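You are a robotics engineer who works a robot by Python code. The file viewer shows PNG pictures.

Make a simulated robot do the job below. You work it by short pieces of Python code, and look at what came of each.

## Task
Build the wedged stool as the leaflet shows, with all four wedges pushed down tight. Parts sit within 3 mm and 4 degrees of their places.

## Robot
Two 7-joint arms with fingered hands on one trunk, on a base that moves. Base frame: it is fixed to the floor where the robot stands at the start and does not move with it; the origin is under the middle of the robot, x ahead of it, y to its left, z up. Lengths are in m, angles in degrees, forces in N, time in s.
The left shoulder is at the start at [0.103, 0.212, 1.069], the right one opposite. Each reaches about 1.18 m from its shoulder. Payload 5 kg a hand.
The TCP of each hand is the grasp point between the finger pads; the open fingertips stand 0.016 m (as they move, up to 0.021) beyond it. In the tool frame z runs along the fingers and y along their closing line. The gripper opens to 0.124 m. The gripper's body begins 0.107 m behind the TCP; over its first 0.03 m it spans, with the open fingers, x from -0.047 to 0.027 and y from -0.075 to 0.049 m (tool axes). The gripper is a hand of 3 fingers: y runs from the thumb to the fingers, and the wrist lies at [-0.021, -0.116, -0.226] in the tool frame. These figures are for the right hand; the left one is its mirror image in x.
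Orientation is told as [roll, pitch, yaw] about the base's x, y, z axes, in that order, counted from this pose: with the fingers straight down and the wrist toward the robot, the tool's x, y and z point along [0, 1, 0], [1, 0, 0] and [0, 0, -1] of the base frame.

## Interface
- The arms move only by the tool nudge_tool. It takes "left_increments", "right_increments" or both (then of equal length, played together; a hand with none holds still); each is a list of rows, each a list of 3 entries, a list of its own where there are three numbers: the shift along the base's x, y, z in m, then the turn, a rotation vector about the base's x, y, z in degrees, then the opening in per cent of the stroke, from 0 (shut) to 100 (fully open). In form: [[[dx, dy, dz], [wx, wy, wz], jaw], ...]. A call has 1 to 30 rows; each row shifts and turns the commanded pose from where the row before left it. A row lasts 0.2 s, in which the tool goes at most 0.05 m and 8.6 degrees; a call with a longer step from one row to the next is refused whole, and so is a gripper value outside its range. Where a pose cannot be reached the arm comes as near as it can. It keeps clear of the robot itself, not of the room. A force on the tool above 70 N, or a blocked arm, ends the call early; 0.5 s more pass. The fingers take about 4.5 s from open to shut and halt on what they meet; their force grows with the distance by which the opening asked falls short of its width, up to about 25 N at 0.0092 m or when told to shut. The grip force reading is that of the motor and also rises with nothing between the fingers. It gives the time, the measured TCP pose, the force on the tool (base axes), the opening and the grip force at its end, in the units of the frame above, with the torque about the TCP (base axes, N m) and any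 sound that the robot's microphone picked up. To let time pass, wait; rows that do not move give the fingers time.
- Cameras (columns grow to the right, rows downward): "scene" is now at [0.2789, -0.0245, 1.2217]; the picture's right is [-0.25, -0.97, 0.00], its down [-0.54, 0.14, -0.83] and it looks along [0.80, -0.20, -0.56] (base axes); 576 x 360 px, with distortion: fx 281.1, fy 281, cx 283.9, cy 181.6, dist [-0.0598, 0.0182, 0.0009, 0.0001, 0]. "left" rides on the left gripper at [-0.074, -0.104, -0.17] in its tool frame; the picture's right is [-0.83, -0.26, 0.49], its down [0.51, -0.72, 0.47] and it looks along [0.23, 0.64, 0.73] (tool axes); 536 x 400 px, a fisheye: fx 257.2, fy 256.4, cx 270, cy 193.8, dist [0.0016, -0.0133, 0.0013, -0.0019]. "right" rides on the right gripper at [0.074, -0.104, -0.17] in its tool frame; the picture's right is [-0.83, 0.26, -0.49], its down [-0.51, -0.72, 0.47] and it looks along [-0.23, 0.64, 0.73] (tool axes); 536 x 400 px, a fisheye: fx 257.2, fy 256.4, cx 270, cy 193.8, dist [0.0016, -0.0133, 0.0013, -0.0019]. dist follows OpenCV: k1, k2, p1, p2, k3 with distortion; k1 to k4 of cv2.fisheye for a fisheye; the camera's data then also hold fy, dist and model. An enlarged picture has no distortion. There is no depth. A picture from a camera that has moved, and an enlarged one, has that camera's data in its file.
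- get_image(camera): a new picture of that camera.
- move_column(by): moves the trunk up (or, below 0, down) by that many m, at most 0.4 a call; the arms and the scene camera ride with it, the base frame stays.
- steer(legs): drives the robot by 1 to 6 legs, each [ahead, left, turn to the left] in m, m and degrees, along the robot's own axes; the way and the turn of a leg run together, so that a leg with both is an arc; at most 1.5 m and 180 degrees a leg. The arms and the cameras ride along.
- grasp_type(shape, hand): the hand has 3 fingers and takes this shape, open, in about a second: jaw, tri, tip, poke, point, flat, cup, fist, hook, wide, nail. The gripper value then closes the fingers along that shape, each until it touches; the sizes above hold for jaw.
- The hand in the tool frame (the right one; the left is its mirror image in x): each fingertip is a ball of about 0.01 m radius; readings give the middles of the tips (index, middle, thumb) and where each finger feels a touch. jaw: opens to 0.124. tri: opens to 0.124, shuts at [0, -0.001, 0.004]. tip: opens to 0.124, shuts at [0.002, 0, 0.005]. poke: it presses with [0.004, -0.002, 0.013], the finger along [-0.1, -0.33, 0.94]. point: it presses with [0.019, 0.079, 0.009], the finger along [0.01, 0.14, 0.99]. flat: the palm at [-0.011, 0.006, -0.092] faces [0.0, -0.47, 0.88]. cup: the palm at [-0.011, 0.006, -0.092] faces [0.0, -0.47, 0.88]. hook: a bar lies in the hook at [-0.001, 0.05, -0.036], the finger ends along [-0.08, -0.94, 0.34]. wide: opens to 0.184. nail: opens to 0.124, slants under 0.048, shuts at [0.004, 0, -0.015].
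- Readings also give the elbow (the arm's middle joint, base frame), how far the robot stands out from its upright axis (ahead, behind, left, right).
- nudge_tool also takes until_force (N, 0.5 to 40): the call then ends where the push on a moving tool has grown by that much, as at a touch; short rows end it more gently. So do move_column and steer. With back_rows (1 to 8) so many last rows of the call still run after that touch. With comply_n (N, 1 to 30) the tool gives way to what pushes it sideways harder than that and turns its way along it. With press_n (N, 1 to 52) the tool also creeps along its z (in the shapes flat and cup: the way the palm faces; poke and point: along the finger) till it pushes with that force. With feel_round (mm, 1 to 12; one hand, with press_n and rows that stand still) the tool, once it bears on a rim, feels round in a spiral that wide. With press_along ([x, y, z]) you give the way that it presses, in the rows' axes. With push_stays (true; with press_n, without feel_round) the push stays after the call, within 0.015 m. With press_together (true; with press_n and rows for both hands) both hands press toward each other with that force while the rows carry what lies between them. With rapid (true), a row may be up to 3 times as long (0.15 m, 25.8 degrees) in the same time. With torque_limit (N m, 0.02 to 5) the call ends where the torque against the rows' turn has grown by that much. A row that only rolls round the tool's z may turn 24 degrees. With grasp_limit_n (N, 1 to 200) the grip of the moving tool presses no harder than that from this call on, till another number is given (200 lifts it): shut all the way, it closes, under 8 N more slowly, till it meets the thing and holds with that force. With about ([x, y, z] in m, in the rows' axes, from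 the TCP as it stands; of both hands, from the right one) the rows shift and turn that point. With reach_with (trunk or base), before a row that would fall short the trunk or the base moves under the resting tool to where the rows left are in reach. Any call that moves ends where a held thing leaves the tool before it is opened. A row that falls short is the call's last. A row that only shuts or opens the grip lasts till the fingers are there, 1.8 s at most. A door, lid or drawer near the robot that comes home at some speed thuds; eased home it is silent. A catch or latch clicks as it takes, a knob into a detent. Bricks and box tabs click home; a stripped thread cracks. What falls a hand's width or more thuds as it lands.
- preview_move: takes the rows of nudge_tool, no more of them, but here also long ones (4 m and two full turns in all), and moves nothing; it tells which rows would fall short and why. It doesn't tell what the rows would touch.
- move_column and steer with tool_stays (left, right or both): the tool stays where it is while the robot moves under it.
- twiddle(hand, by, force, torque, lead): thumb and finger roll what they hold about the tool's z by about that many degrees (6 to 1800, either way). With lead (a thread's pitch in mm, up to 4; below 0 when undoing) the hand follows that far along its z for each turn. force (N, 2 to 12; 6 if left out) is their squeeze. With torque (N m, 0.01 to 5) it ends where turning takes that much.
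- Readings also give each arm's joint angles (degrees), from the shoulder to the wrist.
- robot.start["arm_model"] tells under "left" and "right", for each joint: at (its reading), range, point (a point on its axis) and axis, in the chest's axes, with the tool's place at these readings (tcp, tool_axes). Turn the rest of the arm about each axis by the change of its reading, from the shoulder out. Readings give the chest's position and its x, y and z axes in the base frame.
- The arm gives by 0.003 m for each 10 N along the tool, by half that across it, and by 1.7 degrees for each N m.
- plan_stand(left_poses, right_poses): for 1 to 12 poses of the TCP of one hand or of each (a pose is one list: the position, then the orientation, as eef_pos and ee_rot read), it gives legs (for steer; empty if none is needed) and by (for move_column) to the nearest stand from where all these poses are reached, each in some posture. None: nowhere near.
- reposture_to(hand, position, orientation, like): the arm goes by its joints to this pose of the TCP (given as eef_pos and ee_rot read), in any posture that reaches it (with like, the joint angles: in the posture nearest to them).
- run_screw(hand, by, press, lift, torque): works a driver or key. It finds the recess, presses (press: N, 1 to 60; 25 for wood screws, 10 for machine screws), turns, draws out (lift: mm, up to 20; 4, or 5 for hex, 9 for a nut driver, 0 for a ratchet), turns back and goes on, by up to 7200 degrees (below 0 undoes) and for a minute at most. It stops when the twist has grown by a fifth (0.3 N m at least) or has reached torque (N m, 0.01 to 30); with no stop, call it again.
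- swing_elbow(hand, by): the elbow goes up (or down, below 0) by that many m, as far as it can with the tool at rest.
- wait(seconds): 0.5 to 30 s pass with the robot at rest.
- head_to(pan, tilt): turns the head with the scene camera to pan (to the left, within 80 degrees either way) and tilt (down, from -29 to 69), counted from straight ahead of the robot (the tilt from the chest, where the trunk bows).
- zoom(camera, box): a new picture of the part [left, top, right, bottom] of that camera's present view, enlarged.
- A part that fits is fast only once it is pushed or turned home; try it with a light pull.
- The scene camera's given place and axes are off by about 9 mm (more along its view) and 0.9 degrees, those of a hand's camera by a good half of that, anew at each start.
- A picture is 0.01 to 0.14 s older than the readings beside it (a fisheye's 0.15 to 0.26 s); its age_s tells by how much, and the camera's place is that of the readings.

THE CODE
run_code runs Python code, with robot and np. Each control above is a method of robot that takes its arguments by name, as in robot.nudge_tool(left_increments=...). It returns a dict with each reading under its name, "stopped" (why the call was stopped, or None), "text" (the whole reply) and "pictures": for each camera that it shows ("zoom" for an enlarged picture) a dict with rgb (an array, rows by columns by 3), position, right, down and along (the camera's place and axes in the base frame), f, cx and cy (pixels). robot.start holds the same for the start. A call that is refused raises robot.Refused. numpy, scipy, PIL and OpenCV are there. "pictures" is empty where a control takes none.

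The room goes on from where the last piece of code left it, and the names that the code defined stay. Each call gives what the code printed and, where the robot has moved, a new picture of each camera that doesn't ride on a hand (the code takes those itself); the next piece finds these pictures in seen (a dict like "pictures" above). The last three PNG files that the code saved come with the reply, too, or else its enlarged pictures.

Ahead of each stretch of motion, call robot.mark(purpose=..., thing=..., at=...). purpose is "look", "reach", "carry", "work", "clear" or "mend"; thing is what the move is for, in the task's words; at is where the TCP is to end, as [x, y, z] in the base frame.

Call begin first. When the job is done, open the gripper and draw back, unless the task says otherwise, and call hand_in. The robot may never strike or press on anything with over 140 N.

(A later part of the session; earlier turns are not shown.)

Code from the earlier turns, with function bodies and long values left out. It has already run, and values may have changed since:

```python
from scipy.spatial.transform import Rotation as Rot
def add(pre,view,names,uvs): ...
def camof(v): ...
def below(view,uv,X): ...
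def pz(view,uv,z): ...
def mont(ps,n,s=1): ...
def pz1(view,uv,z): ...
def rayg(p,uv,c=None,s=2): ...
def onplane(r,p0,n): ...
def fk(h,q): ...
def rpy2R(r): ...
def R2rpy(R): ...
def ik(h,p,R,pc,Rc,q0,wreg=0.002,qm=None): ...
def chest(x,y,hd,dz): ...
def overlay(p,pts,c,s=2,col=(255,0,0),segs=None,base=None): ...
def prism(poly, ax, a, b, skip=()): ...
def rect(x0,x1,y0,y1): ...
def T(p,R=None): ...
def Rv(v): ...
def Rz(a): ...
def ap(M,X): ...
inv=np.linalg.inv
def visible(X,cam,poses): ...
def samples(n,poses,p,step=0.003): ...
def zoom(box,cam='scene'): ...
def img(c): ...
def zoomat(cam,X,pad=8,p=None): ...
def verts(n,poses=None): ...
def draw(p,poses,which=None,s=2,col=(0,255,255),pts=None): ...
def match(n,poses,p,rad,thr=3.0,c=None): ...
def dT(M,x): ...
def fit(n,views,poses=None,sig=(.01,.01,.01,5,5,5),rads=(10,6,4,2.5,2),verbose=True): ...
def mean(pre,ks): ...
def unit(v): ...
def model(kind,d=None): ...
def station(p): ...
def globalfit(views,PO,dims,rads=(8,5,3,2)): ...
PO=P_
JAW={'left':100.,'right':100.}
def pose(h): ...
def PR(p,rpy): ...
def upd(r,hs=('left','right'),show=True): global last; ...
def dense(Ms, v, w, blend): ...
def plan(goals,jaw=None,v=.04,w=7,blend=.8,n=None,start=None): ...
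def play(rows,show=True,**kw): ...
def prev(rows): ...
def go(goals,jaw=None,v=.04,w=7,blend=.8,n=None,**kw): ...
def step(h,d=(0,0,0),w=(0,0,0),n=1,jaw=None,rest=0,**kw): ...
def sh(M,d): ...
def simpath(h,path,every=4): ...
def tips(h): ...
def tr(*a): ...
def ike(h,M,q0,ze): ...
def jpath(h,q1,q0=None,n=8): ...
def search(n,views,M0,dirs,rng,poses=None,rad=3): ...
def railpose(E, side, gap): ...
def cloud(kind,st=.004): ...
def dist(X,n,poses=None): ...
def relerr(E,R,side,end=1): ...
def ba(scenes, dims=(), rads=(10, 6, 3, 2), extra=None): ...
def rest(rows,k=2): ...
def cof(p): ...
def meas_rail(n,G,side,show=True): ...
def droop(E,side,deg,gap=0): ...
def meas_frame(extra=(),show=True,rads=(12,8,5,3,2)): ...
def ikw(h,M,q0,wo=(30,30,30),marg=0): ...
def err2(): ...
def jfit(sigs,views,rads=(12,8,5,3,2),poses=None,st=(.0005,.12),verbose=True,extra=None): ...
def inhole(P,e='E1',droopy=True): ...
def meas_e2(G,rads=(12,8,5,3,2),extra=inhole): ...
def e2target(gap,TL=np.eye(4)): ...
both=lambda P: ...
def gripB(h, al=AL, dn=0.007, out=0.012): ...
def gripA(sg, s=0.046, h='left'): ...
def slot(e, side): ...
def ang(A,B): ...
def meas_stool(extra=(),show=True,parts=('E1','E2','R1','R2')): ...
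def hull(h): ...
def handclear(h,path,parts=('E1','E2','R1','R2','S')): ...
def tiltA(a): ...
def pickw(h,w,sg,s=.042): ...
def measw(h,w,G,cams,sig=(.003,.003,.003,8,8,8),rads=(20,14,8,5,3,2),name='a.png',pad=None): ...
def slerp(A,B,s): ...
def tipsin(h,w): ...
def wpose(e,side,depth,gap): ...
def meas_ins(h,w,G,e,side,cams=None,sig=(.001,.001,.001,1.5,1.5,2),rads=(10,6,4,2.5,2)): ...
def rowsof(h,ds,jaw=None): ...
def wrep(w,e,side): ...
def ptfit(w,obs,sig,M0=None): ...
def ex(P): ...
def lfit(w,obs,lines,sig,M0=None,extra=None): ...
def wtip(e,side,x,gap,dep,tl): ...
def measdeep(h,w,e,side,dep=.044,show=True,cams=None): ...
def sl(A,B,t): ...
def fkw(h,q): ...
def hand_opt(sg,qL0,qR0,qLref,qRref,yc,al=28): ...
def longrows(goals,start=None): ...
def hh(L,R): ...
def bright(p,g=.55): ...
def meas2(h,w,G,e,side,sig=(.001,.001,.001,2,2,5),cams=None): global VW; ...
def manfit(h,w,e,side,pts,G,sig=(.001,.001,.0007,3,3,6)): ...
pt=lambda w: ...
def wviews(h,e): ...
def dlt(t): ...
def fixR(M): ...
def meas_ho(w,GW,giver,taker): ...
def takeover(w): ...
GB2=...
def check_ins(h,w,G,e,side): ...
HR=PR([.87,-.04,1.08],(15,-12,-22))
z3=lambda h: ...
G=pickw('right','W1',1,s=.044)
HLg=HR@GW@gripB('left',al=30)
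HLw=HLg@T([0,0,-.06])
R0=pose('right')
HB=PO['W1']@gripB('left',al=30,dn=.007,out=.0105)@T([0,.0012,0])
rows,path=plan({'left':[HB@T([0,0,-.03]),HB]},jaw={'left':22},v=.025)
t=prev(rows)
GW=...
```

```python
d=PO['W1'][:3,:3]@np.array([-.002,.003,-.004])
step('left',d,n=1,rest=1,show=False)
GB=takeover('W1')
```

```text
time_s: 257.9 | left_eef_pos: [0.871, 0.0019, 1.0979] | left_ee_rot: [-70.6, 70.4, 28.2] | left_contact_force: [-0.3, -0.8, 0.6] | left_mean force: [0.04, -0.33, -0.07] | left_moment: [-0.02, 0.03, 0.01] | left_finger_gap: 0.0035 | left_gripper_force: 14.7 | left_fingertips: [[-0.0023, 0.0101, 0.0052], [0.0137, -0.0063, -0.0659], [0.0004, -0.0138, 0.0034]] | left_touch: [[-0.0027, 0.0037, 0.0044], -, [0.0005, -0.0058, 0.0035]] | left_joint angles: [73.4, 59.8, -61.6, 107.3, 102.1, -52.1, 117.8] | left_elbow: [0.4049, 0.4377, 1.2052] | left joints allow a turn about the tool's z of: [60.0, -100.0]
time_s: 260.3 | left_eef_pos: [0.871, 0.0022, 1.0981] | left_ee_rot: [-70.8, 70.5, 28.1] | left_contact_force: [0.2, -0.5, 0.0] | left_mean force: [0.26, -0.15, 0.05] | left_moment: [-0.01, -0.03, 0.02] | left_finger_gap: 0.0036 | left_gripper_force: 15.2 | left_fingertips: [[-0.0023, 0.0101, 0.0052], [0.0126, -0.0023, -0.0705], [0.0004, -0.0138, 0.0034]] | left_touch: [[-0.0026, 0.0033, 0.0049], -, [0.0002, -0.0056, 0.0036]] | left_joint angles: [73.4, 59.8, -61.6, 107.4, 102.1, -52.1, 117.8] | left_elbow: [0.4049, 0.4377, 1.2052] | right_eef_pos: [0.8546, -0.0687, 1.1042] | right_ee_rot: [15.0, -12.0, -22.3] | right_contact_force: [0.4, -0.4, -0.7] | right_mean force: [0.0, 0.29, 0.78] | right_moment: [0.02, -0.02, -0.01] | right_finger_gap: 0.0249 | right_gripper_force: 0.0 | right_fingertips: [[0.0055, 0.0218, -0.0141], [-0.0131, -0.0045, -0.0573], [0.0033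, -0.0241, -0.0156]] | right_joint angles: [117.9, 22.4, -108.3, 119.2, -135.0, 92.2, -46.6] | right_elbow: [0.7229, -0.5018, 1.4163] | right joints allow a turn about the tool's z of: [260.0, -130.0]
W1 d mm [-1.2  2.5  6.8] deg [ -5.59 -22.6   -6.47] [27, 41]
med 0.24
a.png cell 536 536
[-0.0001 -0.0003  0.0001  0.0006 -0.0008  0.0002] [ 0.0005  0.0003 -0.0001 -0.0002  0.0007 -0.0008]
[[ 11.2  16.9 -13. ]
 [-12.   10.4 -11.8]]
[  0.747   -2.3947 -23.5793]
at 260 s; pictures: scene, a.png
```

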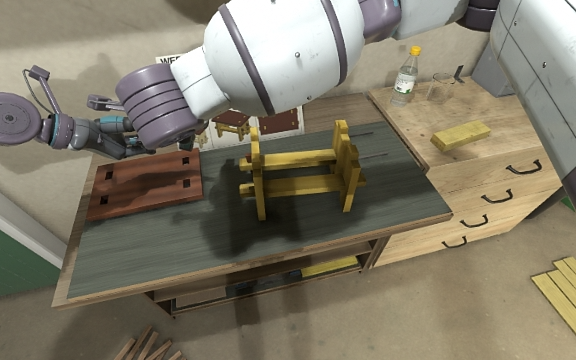

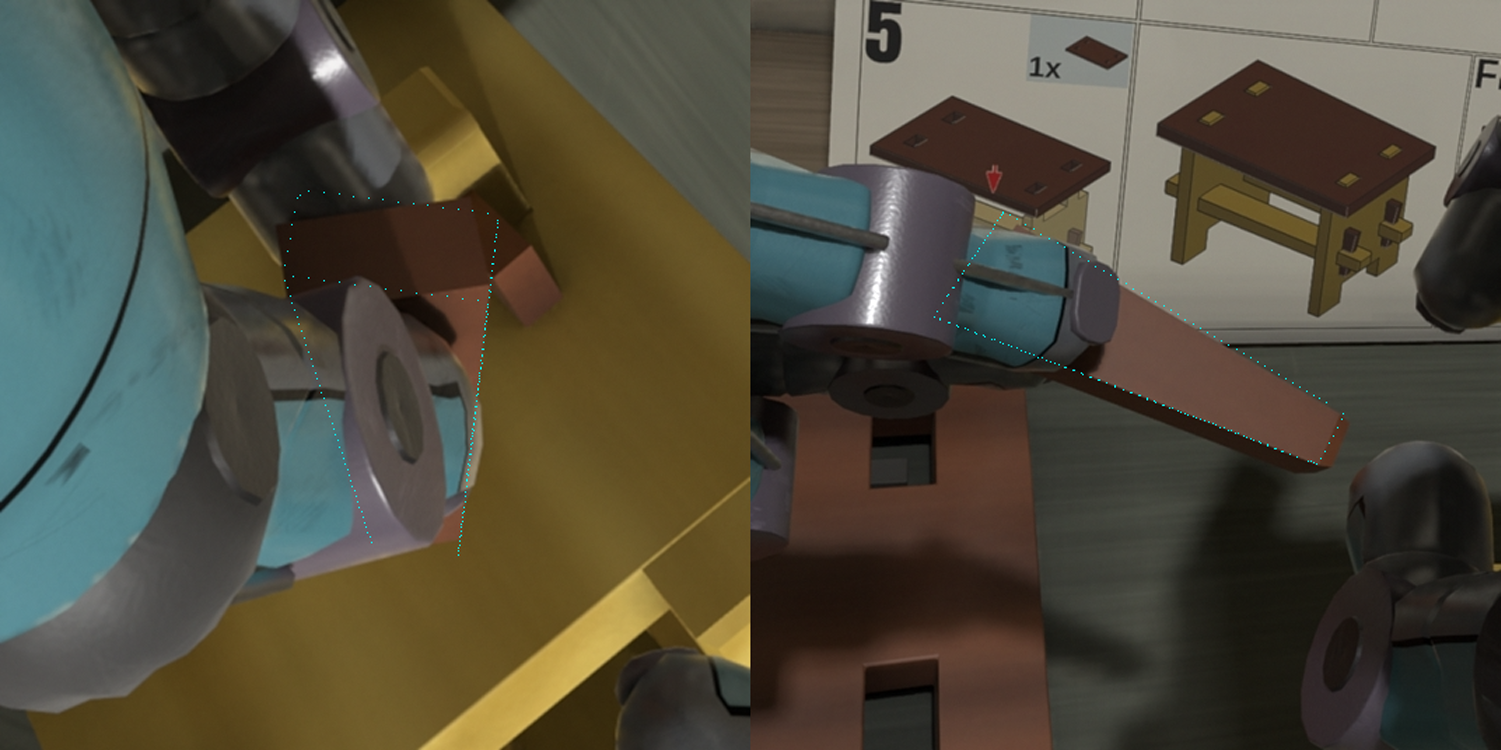

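```python
w='W1'; PO[w]=pose('left')@GB2@T([0,.001,0])
zl=zoomat('left',verts(w),22); zr=zoomat('right',verts(w),30); tm=tips('left')[[0,2]].mean(0)
PO.update(jfit({w:(.001,.001,.001,2,2,2)},[zl,zr],rads=(14,10,8,5,3,2),st=(.001,.15),extra=lambda P:np.array([ap(inv(P[w]),tm)[0]/.0008])))
GB=inv(pose('left'))@PO[w]; print(tipsin('left',w)); print(Rot.from_matrix((gripB('left')@GB)[:3,:3]).as_rotvec(degrees=True),Rot.from_matrix((gripB('left')@GB2)[:3,:3]).as_rotvec(degrees=True))
vs=meas_stool(show=False)
mont([draw(z,PO,[w],s=1) for z in (zl,zr)]+[draw(z,PO,['E1','E2','R1','R2','W4'],s=1) for z in vs],'a.png',1.4)
rx=ap(inv(slot('E1',-1))@PO['R2'],[0,.125,0])[0]
Hs=wtip('E1',-1,rx,.003,-.004,0)@inv(GB); R0=pose('right'); L0=pose('left'); print(Hs[:3,3],R2rpy(Hs[:3,:3]))
HRp=PR([.885,-.475,1.10],(24.5,-1,-5))
rows,path=plan({'left':[T([.81,-.105,1.09],sl(L0,Hs,.75)),sh(Hs,[0,.008,.035]),Hs],'right':[PR([.86,-.22,1.14],(18,-8,-15)),PR([.88,-.42,1.14],(23,-3,-8)),HRp]},v=.035,w=7)
print(len(rows['left']),handclear('left',path['left']),handclear('right',path['right']))
print([round(float(min(dist(ap(M@GB,cloud('W')),n) for n in ('E1','R2'))),3) for M in path['left']])
print([hh(a,b) for a,b in zip(path['left'],path['right'])])
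t=prev(rows)
```

```text
W1 d mm [-0.7  0.4  0.1] deg [ 0.59 -0.99  0.04] [26, 50]
med 0.12
[[ 12.   12.9 -10.2]
 [-12.1  13.6  -9.5]]
[ 0.7234 -1.1666 -5.9294] [ 0.6987 -0.2447 -5.2305]
E1 d mm [1.  0.6 0.1] deg [0.13 0.05 0.01] [330, 105]
E2 d mm [ 0.7 -0.6 -0.1] deg [-0.49  0.   -0.12] [60, 323]
R1 d mm [ 1.1  0.5 -0. ] deg [ 0.38 -0.39  0.07] [253, 209]
R2 d mm [0.8 0.4 0.4] deg [ 0.02  0.18 -0.09] [255, 251]
med 0.2
tips in E2 [  0.  -55.8  -0.8] [ -0.2 -55.7  -0.9] rot [ 1.02  0.08 -0.05] E2 [ 0.8465 -0.4101  0.87  ] [-1.03  0.02 -0.82]
E1 [ 0.8498 -0.1887  0.87  ] [ 0.35  0.01 -0.9 ] (array([  0. , -56.3,  -0.3]), array([ 0.35, -0.07,  0.06])) (array([  0.1, -56.3,  -0.4]), array([ 0.35, -0.08,  0.03]))
span 0.21714086395189955
a.png cell 576 536
[ 0.8067 -0.1608  1.0256] [-30.3168   1.1807   5.025 ]
16 [0.133 0.134 0.138 0.144 0.146 0.134 0.122 0.111 0.1   0.089 0.078 0.065 0.049 0.032 0.016 0.01  0.007] [0.101 0.095 0.086 0.073 0.064 0.067 0.074 0.086 0.103 0.112 0.092 0.077 0.072 0.067 0.058 0.059 0.061]
[0.124, 0.121, 0.115, 0.104, 0.093, 0.084, 0.075, 0.068, 0.061, 0.054, 0.048, 0.04, 0.03, 0.021, 0.011, 0.006, 0.003]
[0.049, 0.055, 0.064, 0.079, 0.096, 0.114, 0.134, 0.154, 0.174, 0.195, 0.216, 0.229, 0.243, 0.257, 0.269, 0.285, 0.293]
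preview: every row is in reach
left fingertips at the last pose, as now bent (base frame): [[0.816, -0.165, 1.023], [0.8, -0.114, 1.081], [0.792, -0.163, 1.023]]
right fingertips at the last pose, as now bent (base frame): [[0.906, -0.478, 1.114], [0.876, -0.51, 1.146], [0.86, -0.477, 1.115]]
at 260 s; pictures: scene, a.png
```

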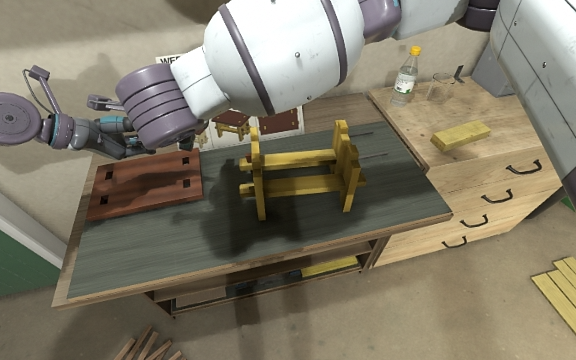

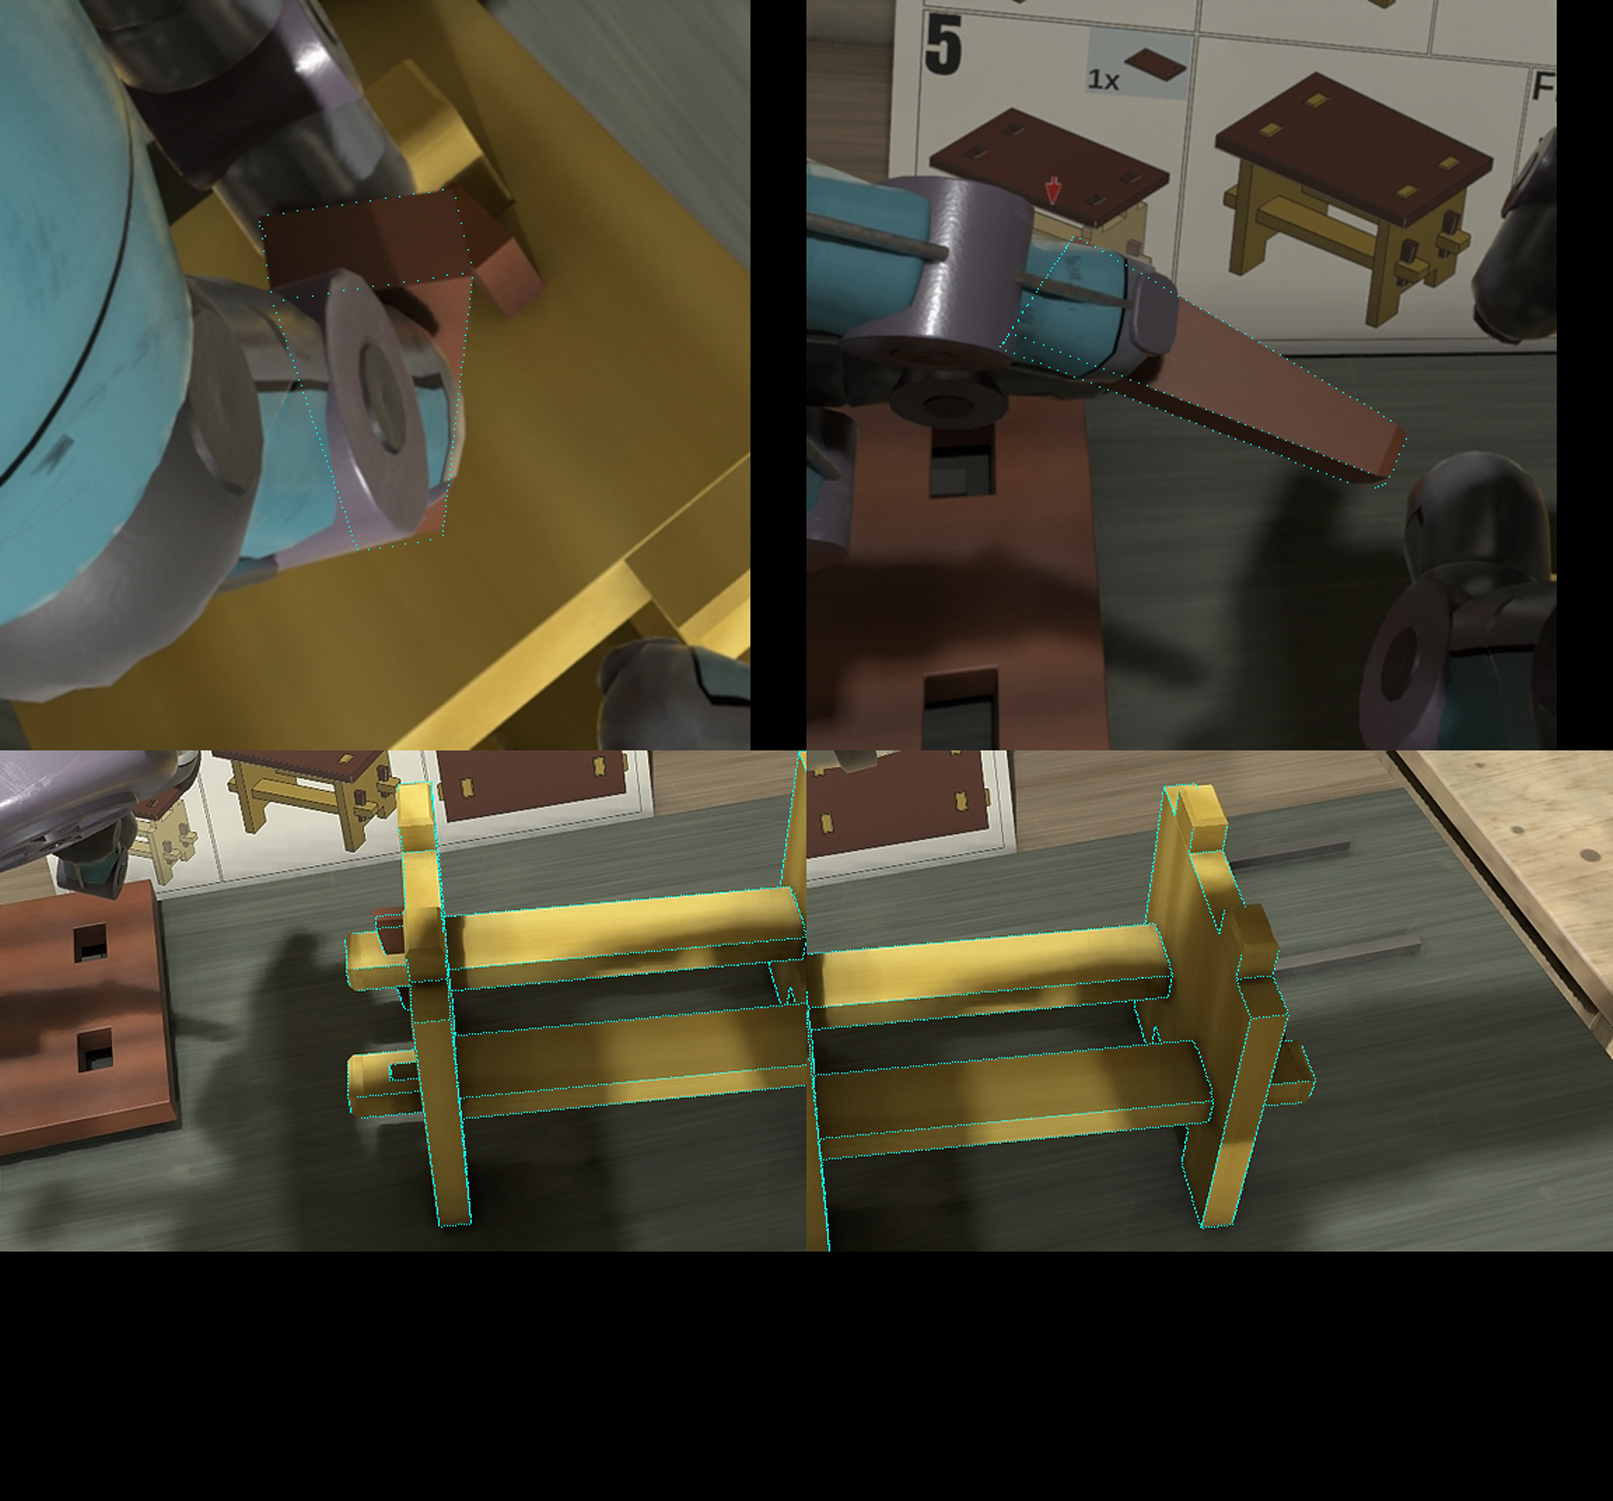

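```python
robot.mark(purpose='carry',thing='wedge',at=[float(x) for x in Hs[:3,3]])
r=play(rest(rows,1),show=False)
r=robot.grasp_type(shape='tip',hand='right'); JAW['right']=100; upd(r,('left','right'),True)
print((pose('left')[:3,3]-Hs[:3,3])*1000)
GB3,tp=meas2('left','W1',GB,'E1',-1,sig=(.0007,.0007,.0007,1,1,2))
```

```text
time_s: 265.1 | left_eef_pos: [0.8054, -0.16, 1.0257] | left_ee_rot: [-30.2, 1.2, 5.2] | left_contact_force: [-0.5, -0.7, -0.4] | left_moment: [0.0, -0.03, 0.0] | left_finger_gap: 0.0036 | left_gripper_force: 14.2 | left_fingertips: [[-0.0023, 0.0101, 0.0052], [0.0126, -0.0023, -0.0705], [0.0001, -0.0138, 0.0024]] | left_touch: [[-0.0022, 0.0042, 0.0057], -, [-0.0012, -0.0061, 0.0032]] | left_joint angles: [80.7, 45.4, -77.7, 125.4, 39.4, -62.1, 93.6] | left_elbow: [0.5074, 0.3661, 1.1879] | right_eef_pos: [0.8847, -0.4745, 1.0998] | right_ee_rot: [24.5, -0.7, -4.9] | right_contact_force: [0.1, -0.2, 0.0] | right_moment: [-0.02, -0.02, 0.0] | right_finger_gap: 0.1193 | right_gripper_force: 0.1 | right_fingertips: [[0.0005, 0.0695, 0.0037], [-0.0131, -0.0045, -0.0573], [0.0014, -0.0716, 0.0034]] | right_joint angles: [123.6, 81.1, -114.2, 119.4, -112.5, 42.2, -112.2] | right_elbow: [0.4203, -0.8537, 1.3528]
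[-1.2849  0.7883  0.1051]
W1 d mm [ 0.1 -0.1 -0. ] deg [-0.53 -0.49  0.85] [11, 26, 59]
E1 d mm [-1.2 -0.3  0. ] deg [-0.05  0.   -0.04] [42, 25, 164, 293, 331]
R2 d mm [-1.2 -0.4  0. ] deg [-0.06  0.05 -0.  ] [33, 123, 134, 260]
med 0.4
tip x, gap, height [0.6 3.3 4. ] head [ 0.   3.8 74.2] rot [-0.4 -0.5  1.1]
slot outer [-0.1 16.7 -0.7]
a.png cell 576 536
at 265 s; pictures: scene, a.png
```

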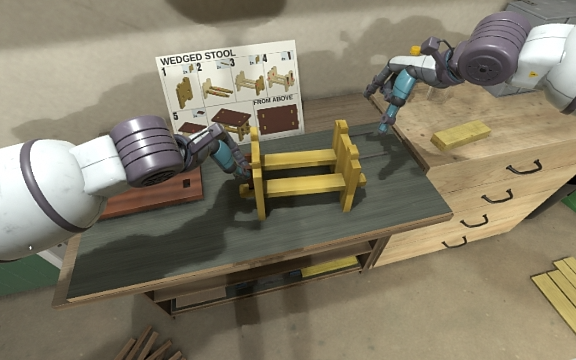

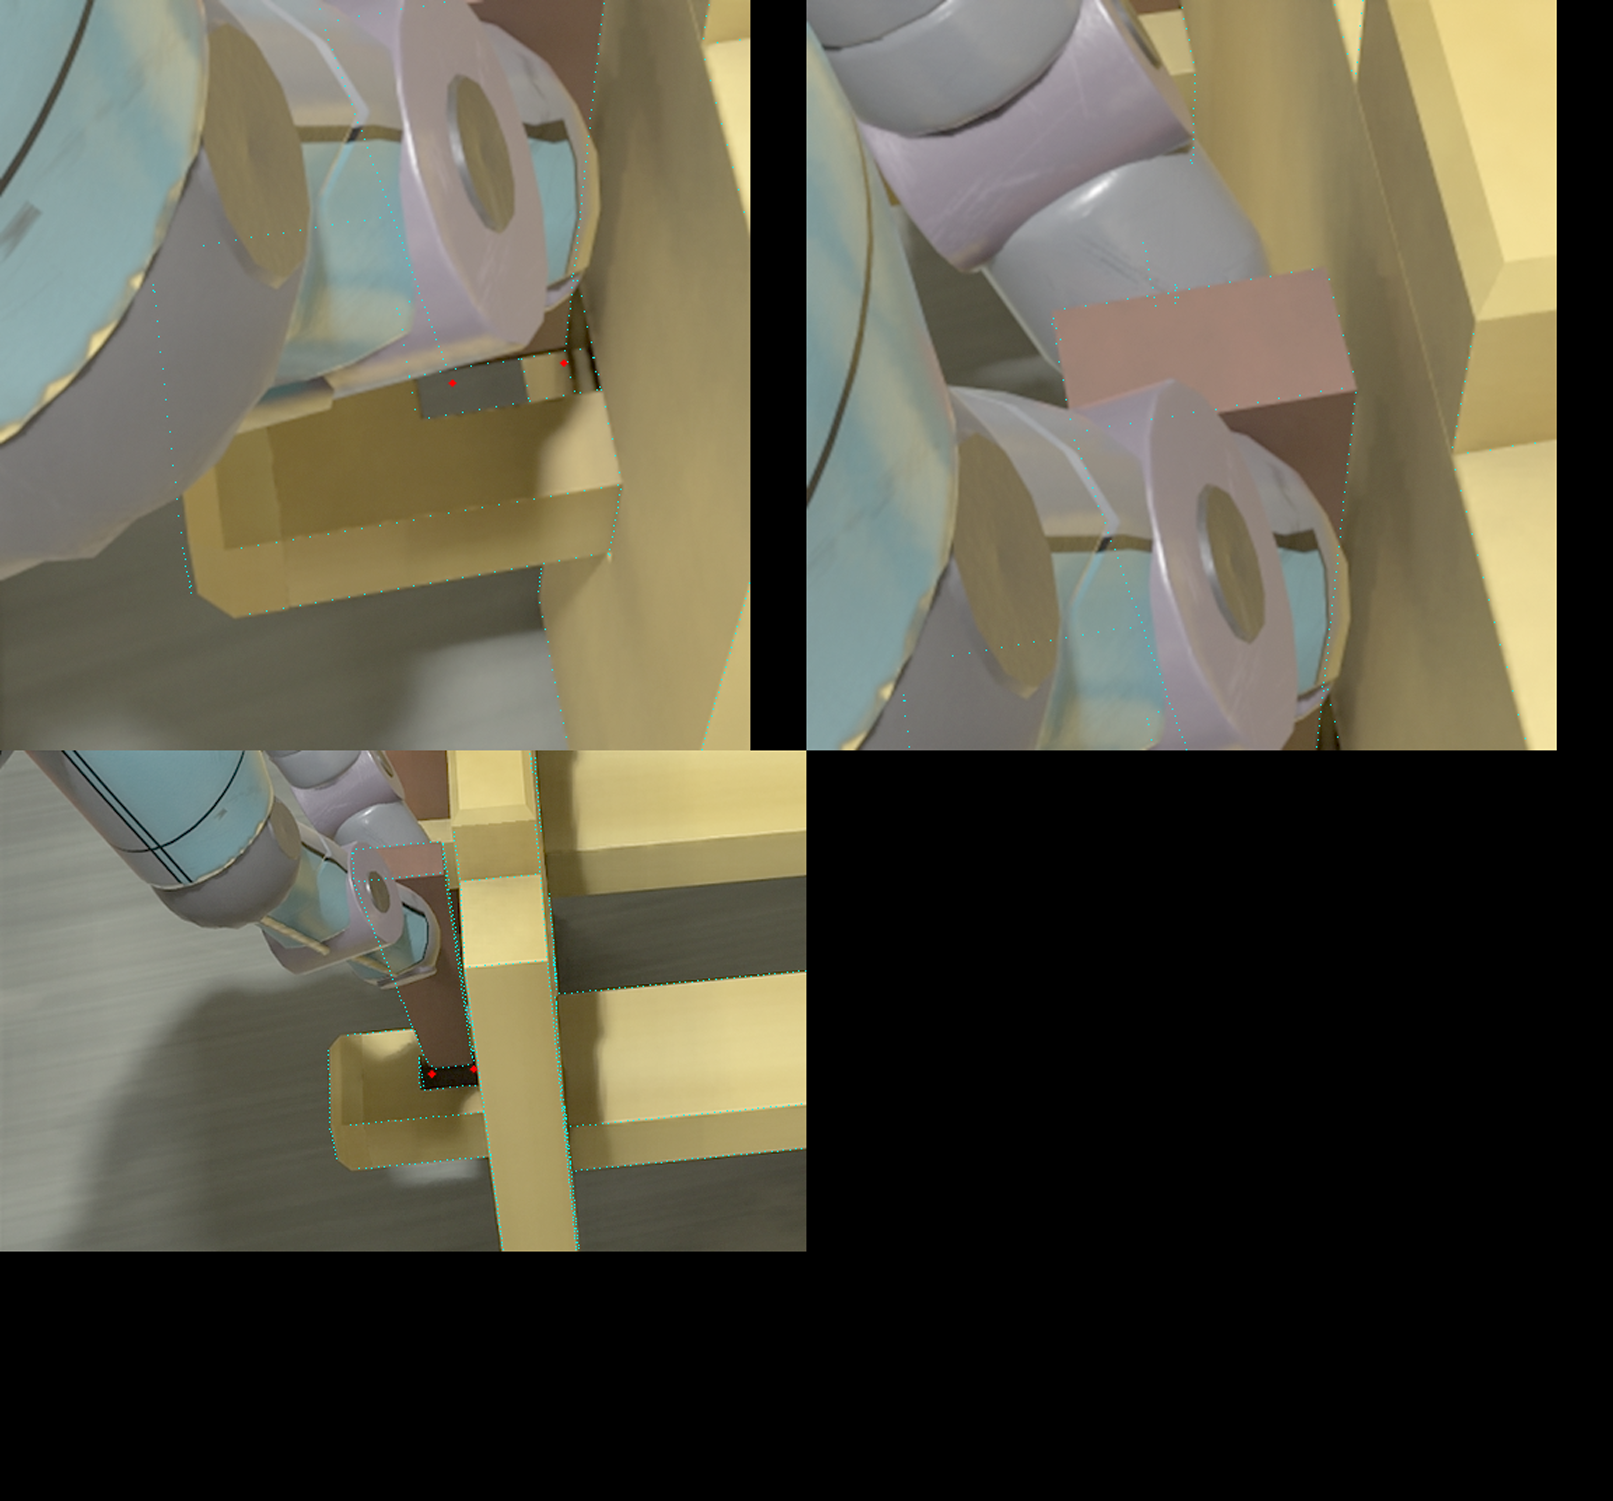

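```python
GB=GB3
rows={'left':[[[-.0005,-.0003,-.001],[0,0,0],0.],[[0,-.0002,-.003],[0,0,0],0.],[[0,-.0001,-.003],[0,0,0],0.]]+[[[0,-.0001,-.0045],[0,0,0],0.]]*5+[[[0,0,0],[0,0,0],0.]]*2}
rows['right']=[[[0,0,0],[0,0,0],8.]]*len(rows['left'])
r=play(rows,until_force=3)
tp=check_ins('left','W1',GB,'E1',-1)
```

```text
time_s: 267.6 | left_eef_pos: [0.8049, -0.1628, 0.9965] | left_ee_rot: [-30.2, 1.2, 5.2] | left_contact_force: [0.0, -0.1, -0.6] | left_mean force: [-0.01, -0.23, 0.17] | left_moment: [-0.01, 0.01, 0.05] | left_finger_gap: 0.0036 | left_gripper_force: 14.8 | left_fingertips: [[-0.0023, 0.0101, 0.0052], [0.0126, -0.0023, -0.0705], [0.0001, -0.0138, 0.0024]] | left_touch: [[-0.0024, 0.0036, 0.0048], -, [-0.0013, -0.0058, 0.0045]] | left_joint angles: [78.6, 44.9, -79.2, 124.1, 36.2, -60.3, 94.2] | left_elbow: [0.5008, 0.3634, 1.1731] | right_eef_pos: [0.8847, -0.4745, 1.0999] | right_ee_rot: [24.5, -0.7, -4.9] | right_contact_force: [0.0, 0.4, -1.1] | right_mean force: [0.0, -0.14, -0.28] | right_moment: [0.01, 0.01, -0.02] | right_finger_gap: 0.0135 | right_gripper_force: 3.1 | right_fingertips: [[0.0027, 0.0128, 0.0055], [-0.0127, -0.0044, -0.0586], [0.0, -0.0158, 0.0032]] | right_joint angles: [123.5, 81.0, -114.3, 119.4, -112.6, 42.1, -112.1] | right_elbow: [0.4146, -0.8554, 1.3526] | left joints allow a turn about the tool's z of: [50.0, -100.0] | right joints allow a turn about the tool's z of: [320.0, -20.0]
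E1 d mm [0.1 0.4 0.1] deg [-0.08  0.01 -0.08] [80, 42, 278, 337]
R2 d mm [0.  0.3 0. ] deg [-0.01  0.1  -0.08] [51, 21, 119, 250]
W1 d mm [ 0.6 -0.1  0.2] deg [ 0.02 -0.01 -0.08] [5, 19, 22, 9]
med 0.33
tip x, gap, height [  0.6  -0.2 -25. ] head [ 0.   0.1 45.1] rot [-0.3 -0.5  1.1]
a.png cell 576 536
at 268 s; pictures: scene, a.png
```

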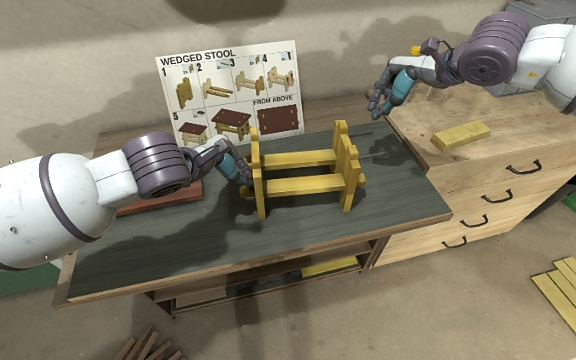

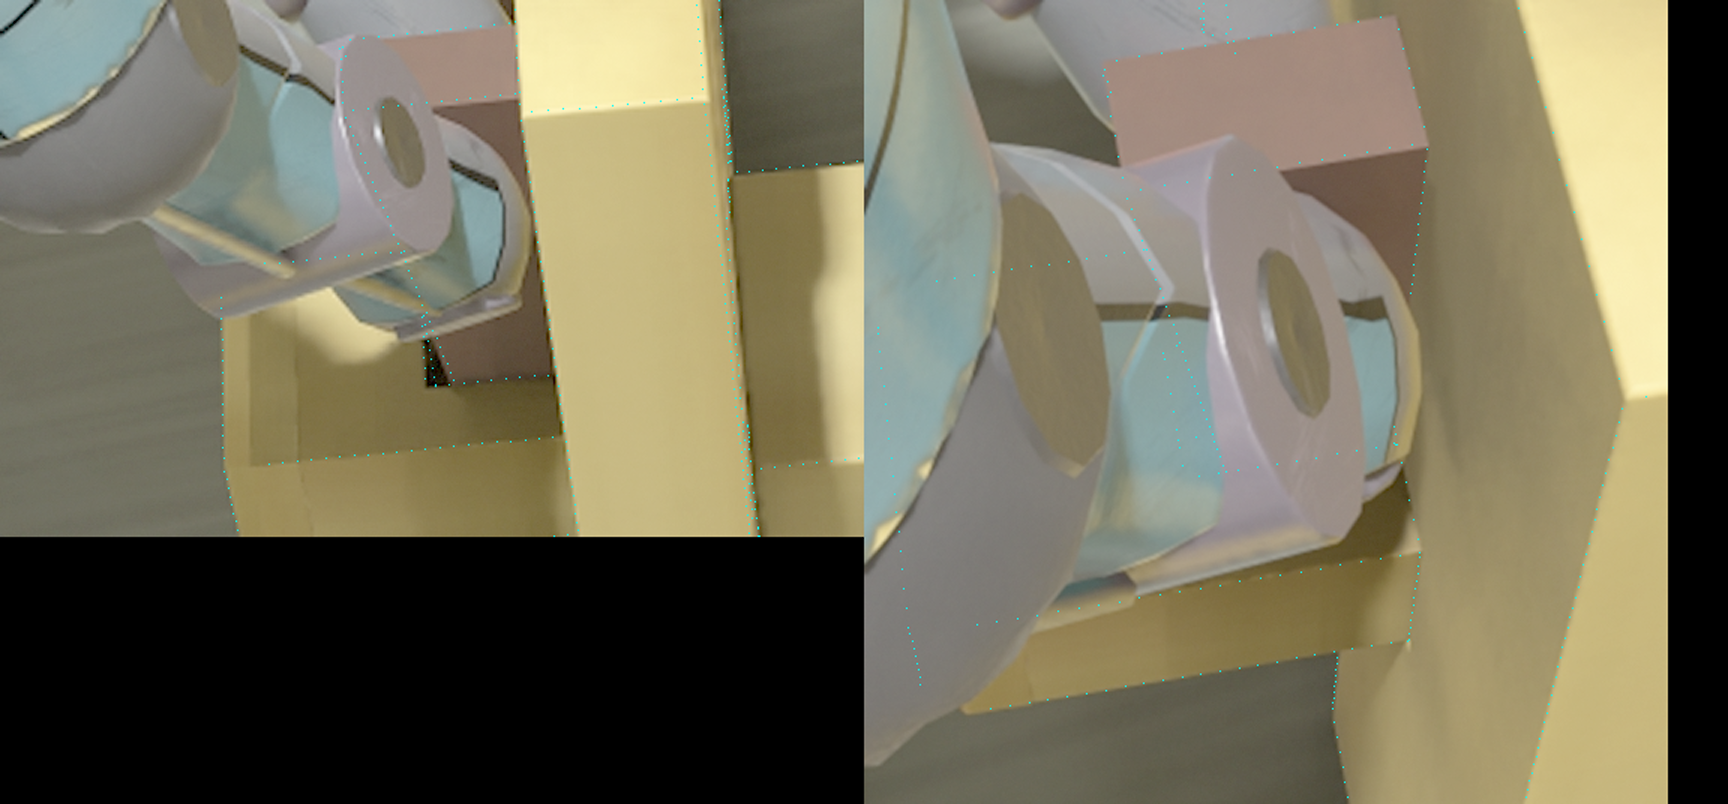

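```python
R0=pose('right'); Rr=rpy2R((24.5,-1,-5)); c=ap(slot('E2',1),[-.0005,.0135,.040]); Ht=T(c-Rr@np.array([.002,-.001,.005]),Rr)
rr,pp=plan({'right':[sh(Ht,[0,-.012,.035]),Ht]},jaw={'right':0},n=6); print(handclear('right',pp['right']))
rows={'left':[[[0,0,-.005],[0,0,0],0.],[[0,0,-.005],[0,0,0],0.],[[0,0,0],[0,0,0],11.],[[0,0,0],[0,0,0],11.]]+[[[-.0003,0,d],[2.5,0,0],11.] for d in (.007,.007)],'right':rr['right']}
robot.mark(purpose='work',thing='wedge',at=[.805,-.164,.988])
r=play(rest(rows,3))
vs=measdeep('left','W1','E1',-1,dep=.045,show=False); vr=measdeep('right','W3','E2',1,dep=.045,show=False)
z4=[bright(zoomat(c,ap(slot('E1',1),[[.02,.04,0],[-.02,.04,0.04],[.02,-.005,-.05],[-.02,-.005,0.04]]),4)) for c in ('left','scene')]
PO['W4']=wtip('E1',1,0,0,.046,0)
PO.update(jfit({'W4':(.0005,.0003,.004,.3,1,2),'E1':(.001,.001,.0002,.3,.05,.3),'R1':(.001,.001,.0005,.3,.3,.3)},z4+vs[2:],rads=(12,8,5,3,2),st=(.001,.15))); wrep('W4','E1',1)
mont([draw(z,PO,['W1','W3','W4','E1','E2','R1','R2'],s=1) for z in vs[:2]+z4+vr[:1]],'a.png',1.2)
```

```text
[0.061 0.053 0.039 0.025 0.015 0.008 0.005]
time_s: 269.9 | left_eef_pos: [0.8044, -0.162, 1.0017] | left_ee_rot: [-25.2, 0.9, 5.2] | left_contact_force: [0.3, 0.6, 0.0] | left_mean force: [-0.36, 0.0, -0.03] | left_moment: [0.0, -0.01, -0.02] | left_finger_gap: 0.0138 | left_gripper_force: 0.1 | left_fingertips: [[-0.0028, 0.0172, 0.0063], [0.0129, -0.0042, -0.0582], [0.0002, -0.0177, 0.0034]] | left_joint angles: [81.2, 43.2, -80.4, 124.6, 36.7, -66.0, 93.3] | left_elbow: [0.5179, 0.3549, 1.1818] | right_eef_pos: [0.8927, -0.4367, 1.0015] | right_ee_rot: [24.6, -1.2, -4.9] | right_contact_force: [-0.6, 0.9, -0.2] | right_mean force: [0.09, -0.15, -0.28] | right_moment: [-0.02, -0.01, -0.03] | right_finger_gap: 0.0 | right_gripper_force: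 3.1 | right_fingertips: [[0.0039, 0.0052, 0.0048], [-0.013, -0.0046, -0.0572], [0.0007, -0.0112, 0.0043]] | right_joint angles: [115.5, 74.4, -118.8, 117.6, -131.0, 34.5, -95.2] | right_elbow: [0.4681, -0.8356, 1.3423] | left joints allow a turn about the tool's z of: [50.0, -90.0] | right joints allow a turn about the tool's z of: [320.0, -20.0]
E1 d mm [-0.2  0.   0.1] deg [0.05 0.01 0.01] [59, 74, 308, 334]
R2 d mm [ 0.3 -0.  -0.2] deg [-0.14  0.02 -0.02] [15, 62, 103, 247]
med 0.3
W1 d mm [-0.  0.  2.] deg [ 0.08  0.21 -0.07] [16, 6, 15, 8]
E1 d mm [-0.1 -0.1  0. ] deg [-0.    0.01  0.  ] [64, 75, 312, 333]
R2 d mm [ 0.1 -0.1 -0.1] deg [-0.06  0.03 -0.02] [14, 58, 103, 240]
med 0.3
W1 tip [ -0.2   0.2 -43.1] head [ 0.   0.1 27. ] rot [ 0.1  0.2 -0.1]
cam corr [0.1 0.5 0.5] [ 0.07  0.04 -0.  ] tips in slot frame [[ 17.9  14.4  38.6]
 [-17.2  14.5  40.5]]
slot outer [ 0.6539 16.4922 -1.7118]
E2 d mm [-1.2  0.   0. ] deg [-0.01 -0.02 -0.11] [76, 141, 265, 320]
R1 d mm [-1.2  0.1 -0.1] deg [ 0.15  0.14 -0.01] [32, 66, 204, 204]
med 0.24
W3 d mm [ 0.  -0.   1.3] deg [ 0.05  0.06 -0.15] [16, 14]
E2 d mm [-0.2  0.2  0. ] deg [ 0.   -0.01  0.  ] [74, 141, 264, 320]
R1 d mm [-0.2  0.2 -0.1] deg [0.05 0.08 0.02] [32, 66, 202, 204]
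med 0.24
W3 tip [ -0.2   0.2 -43.7] head [-0.3  0.2 26.4] rot [-0.  -0.1 -0.2]
cam corr [ 0.  -0.2  0.1] [-0.   -0.06 -0.02] tips in slot frame [[-8.7 14.4 40.4]
 [ 7.8 16.4 39.2]]
slot outer [-0.1687 16.4238 -1.3962]
W4 d mm [0.  0.  2.1] deg [-0.07  0.8  -0.14] [33, 23, 40, 21]
E1 d mm [-0.2 -0.   0. ] deg [0.07 0.   0.04] [42, 66, 314, 334]
R1 d mm [ 0.3 -0.3  0. ] deg [-0.1  -0.01  0.09] [10, 39, 142, 240]
med 0.28
W4 tip [ -0.8  -0.  -43.9] head [ 0.2  0.2 26.2] rot [-0.2  0.8 -0.2]
a.png cell 576 536
at 274 s; pictures: scene, a.png
```

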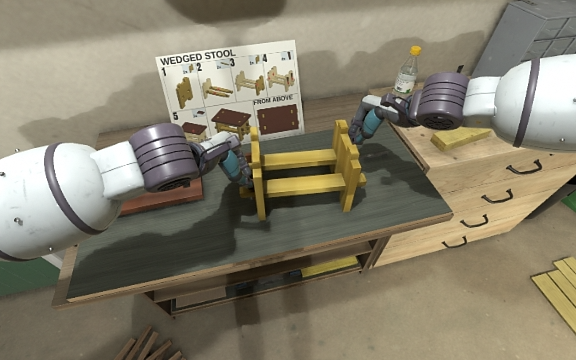

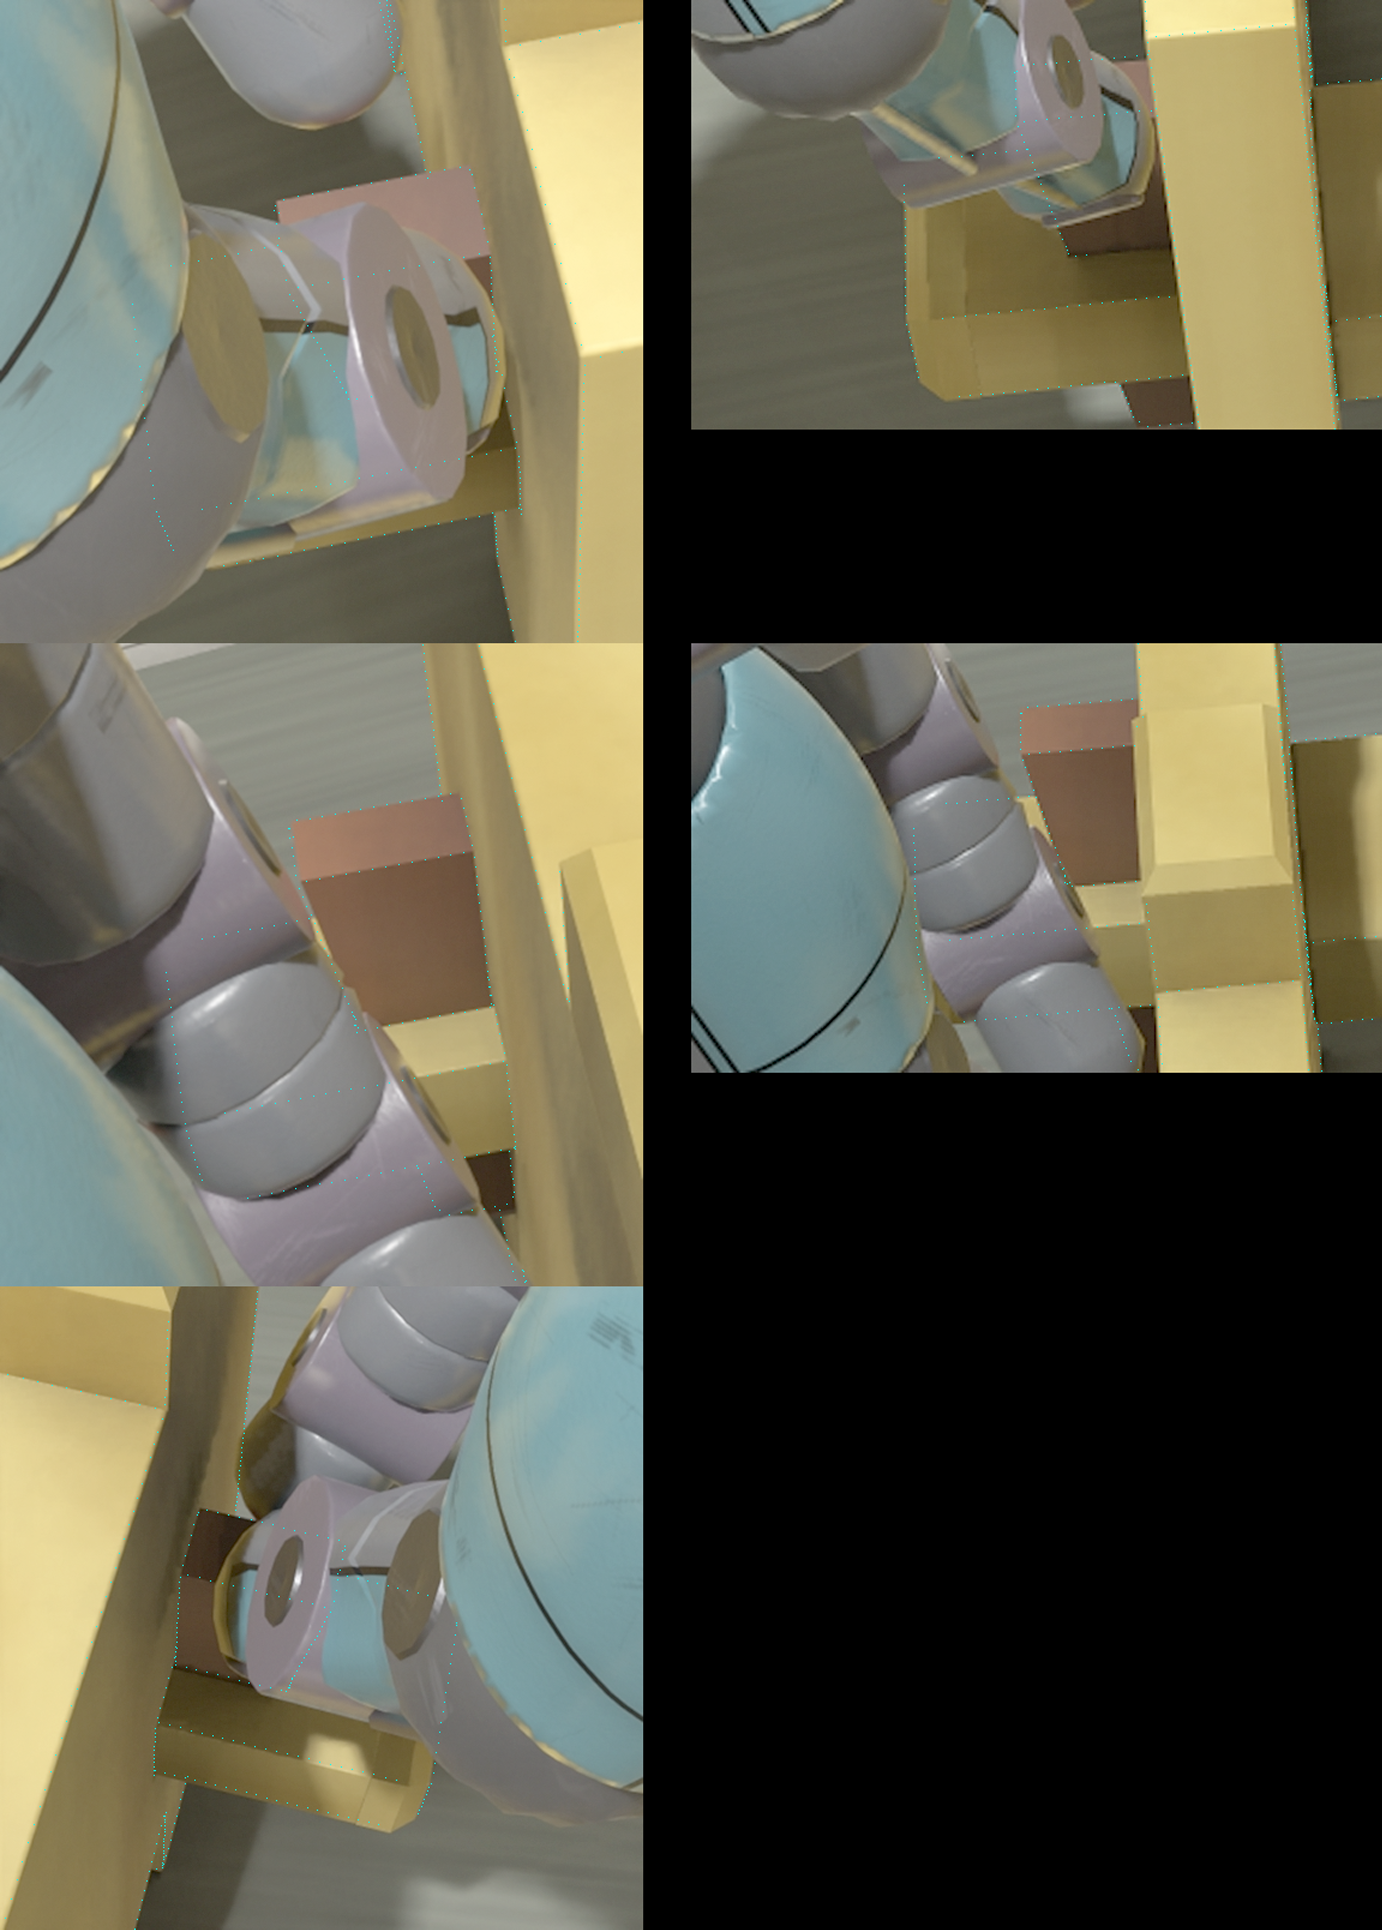

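```python
z2=bright(zoomat('right',ap(slot('E2',-1),[[.02,.04,0],[-.02,.04,0.04],[.02,-.005,-.05],[-.02,-.005,0.04],[.02,-.005,0.04]]),6))
zw=zoomat('right',ap(PO['E2'],[[-.09,.03,.17],[-.09,-.04,0],[0,.03,.19],[0,-.04,0]]),6)
PO['W2']=wtip('E2',-1,0,0,.046,0)
PO.update(jfit({'W2':(.0005,.0003,.004,.3,1,2),'E2':(.001,.001,.0002,.3,.05,.3),'R2':(.001,.001,.0005,.3,.3,.3)},[z2,zw]+vr[2:],rads=(12,8,5,3,2),st=(.001,.15))); wrep('W2','E2',-1)
mont([draw(z,PO,['W2','E2','R2'],s=1) for z in (z2,zw)],'b.png',1.4)
vs=meas_stool(show=False)
```

```text
W2 d mm [ 0.3 -0.1 -0.1] deg [-0.01  0.96 -0.28] [39, 43, 42, 7]
E2 d mm [-0.1  0.  -0. ] deg [-0.02 -0.01  0.02] [61, 203, 264, 320]
R2 d mm [-0.9  0.5  0.1] deg [ 0.16 -0.1   0.06] [52, 129, 118, 240]
med 0.2
W2 tip [  0.7   0.1 -46.1] head [-0.4  0.1 24. ] rot [-0.  -1.  -0.3]
b.png cell 536 536
E1 d mm [ 0.8  0.3 -0.2] deg [ 0.07 -0.05  0.3 ] [330, 111]
E2 d mm [ 0.8 -0.1 -0. ] deg [0.04 0.02 0.08] [57, 323]
R1 d mm [0.5 0.3 0.1] deg [-0.1  -0.25 -0.13] [210, 209]
R2 d mm [ 1.  -0.2  0.2] deg [ 0.1  -0.18  0.07] [235, 251]
med 0.18
tips in E2 [  0.  -55.7  -0.8] [ -0.1 -55.7  -0.9] rot [ 1.02  0.01 -0.04] E2 [ 0.8457 -0.41    0.87  ] [-1.02  0.01 -0.83]
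E1 [ 0.8491 -0.1883  0.87  ] [ 0.41  0.   -0.66] (array([ -0.2, -56.1,  -0.3]), array([ 0.41, -0.04, -0.21])) (array([ -0.1, -56.3,  -0.4]), array([ 0.41, -0.01, -0.2 ]))
span 0.21724994096159758
at 274 s; pictures: b.png
```

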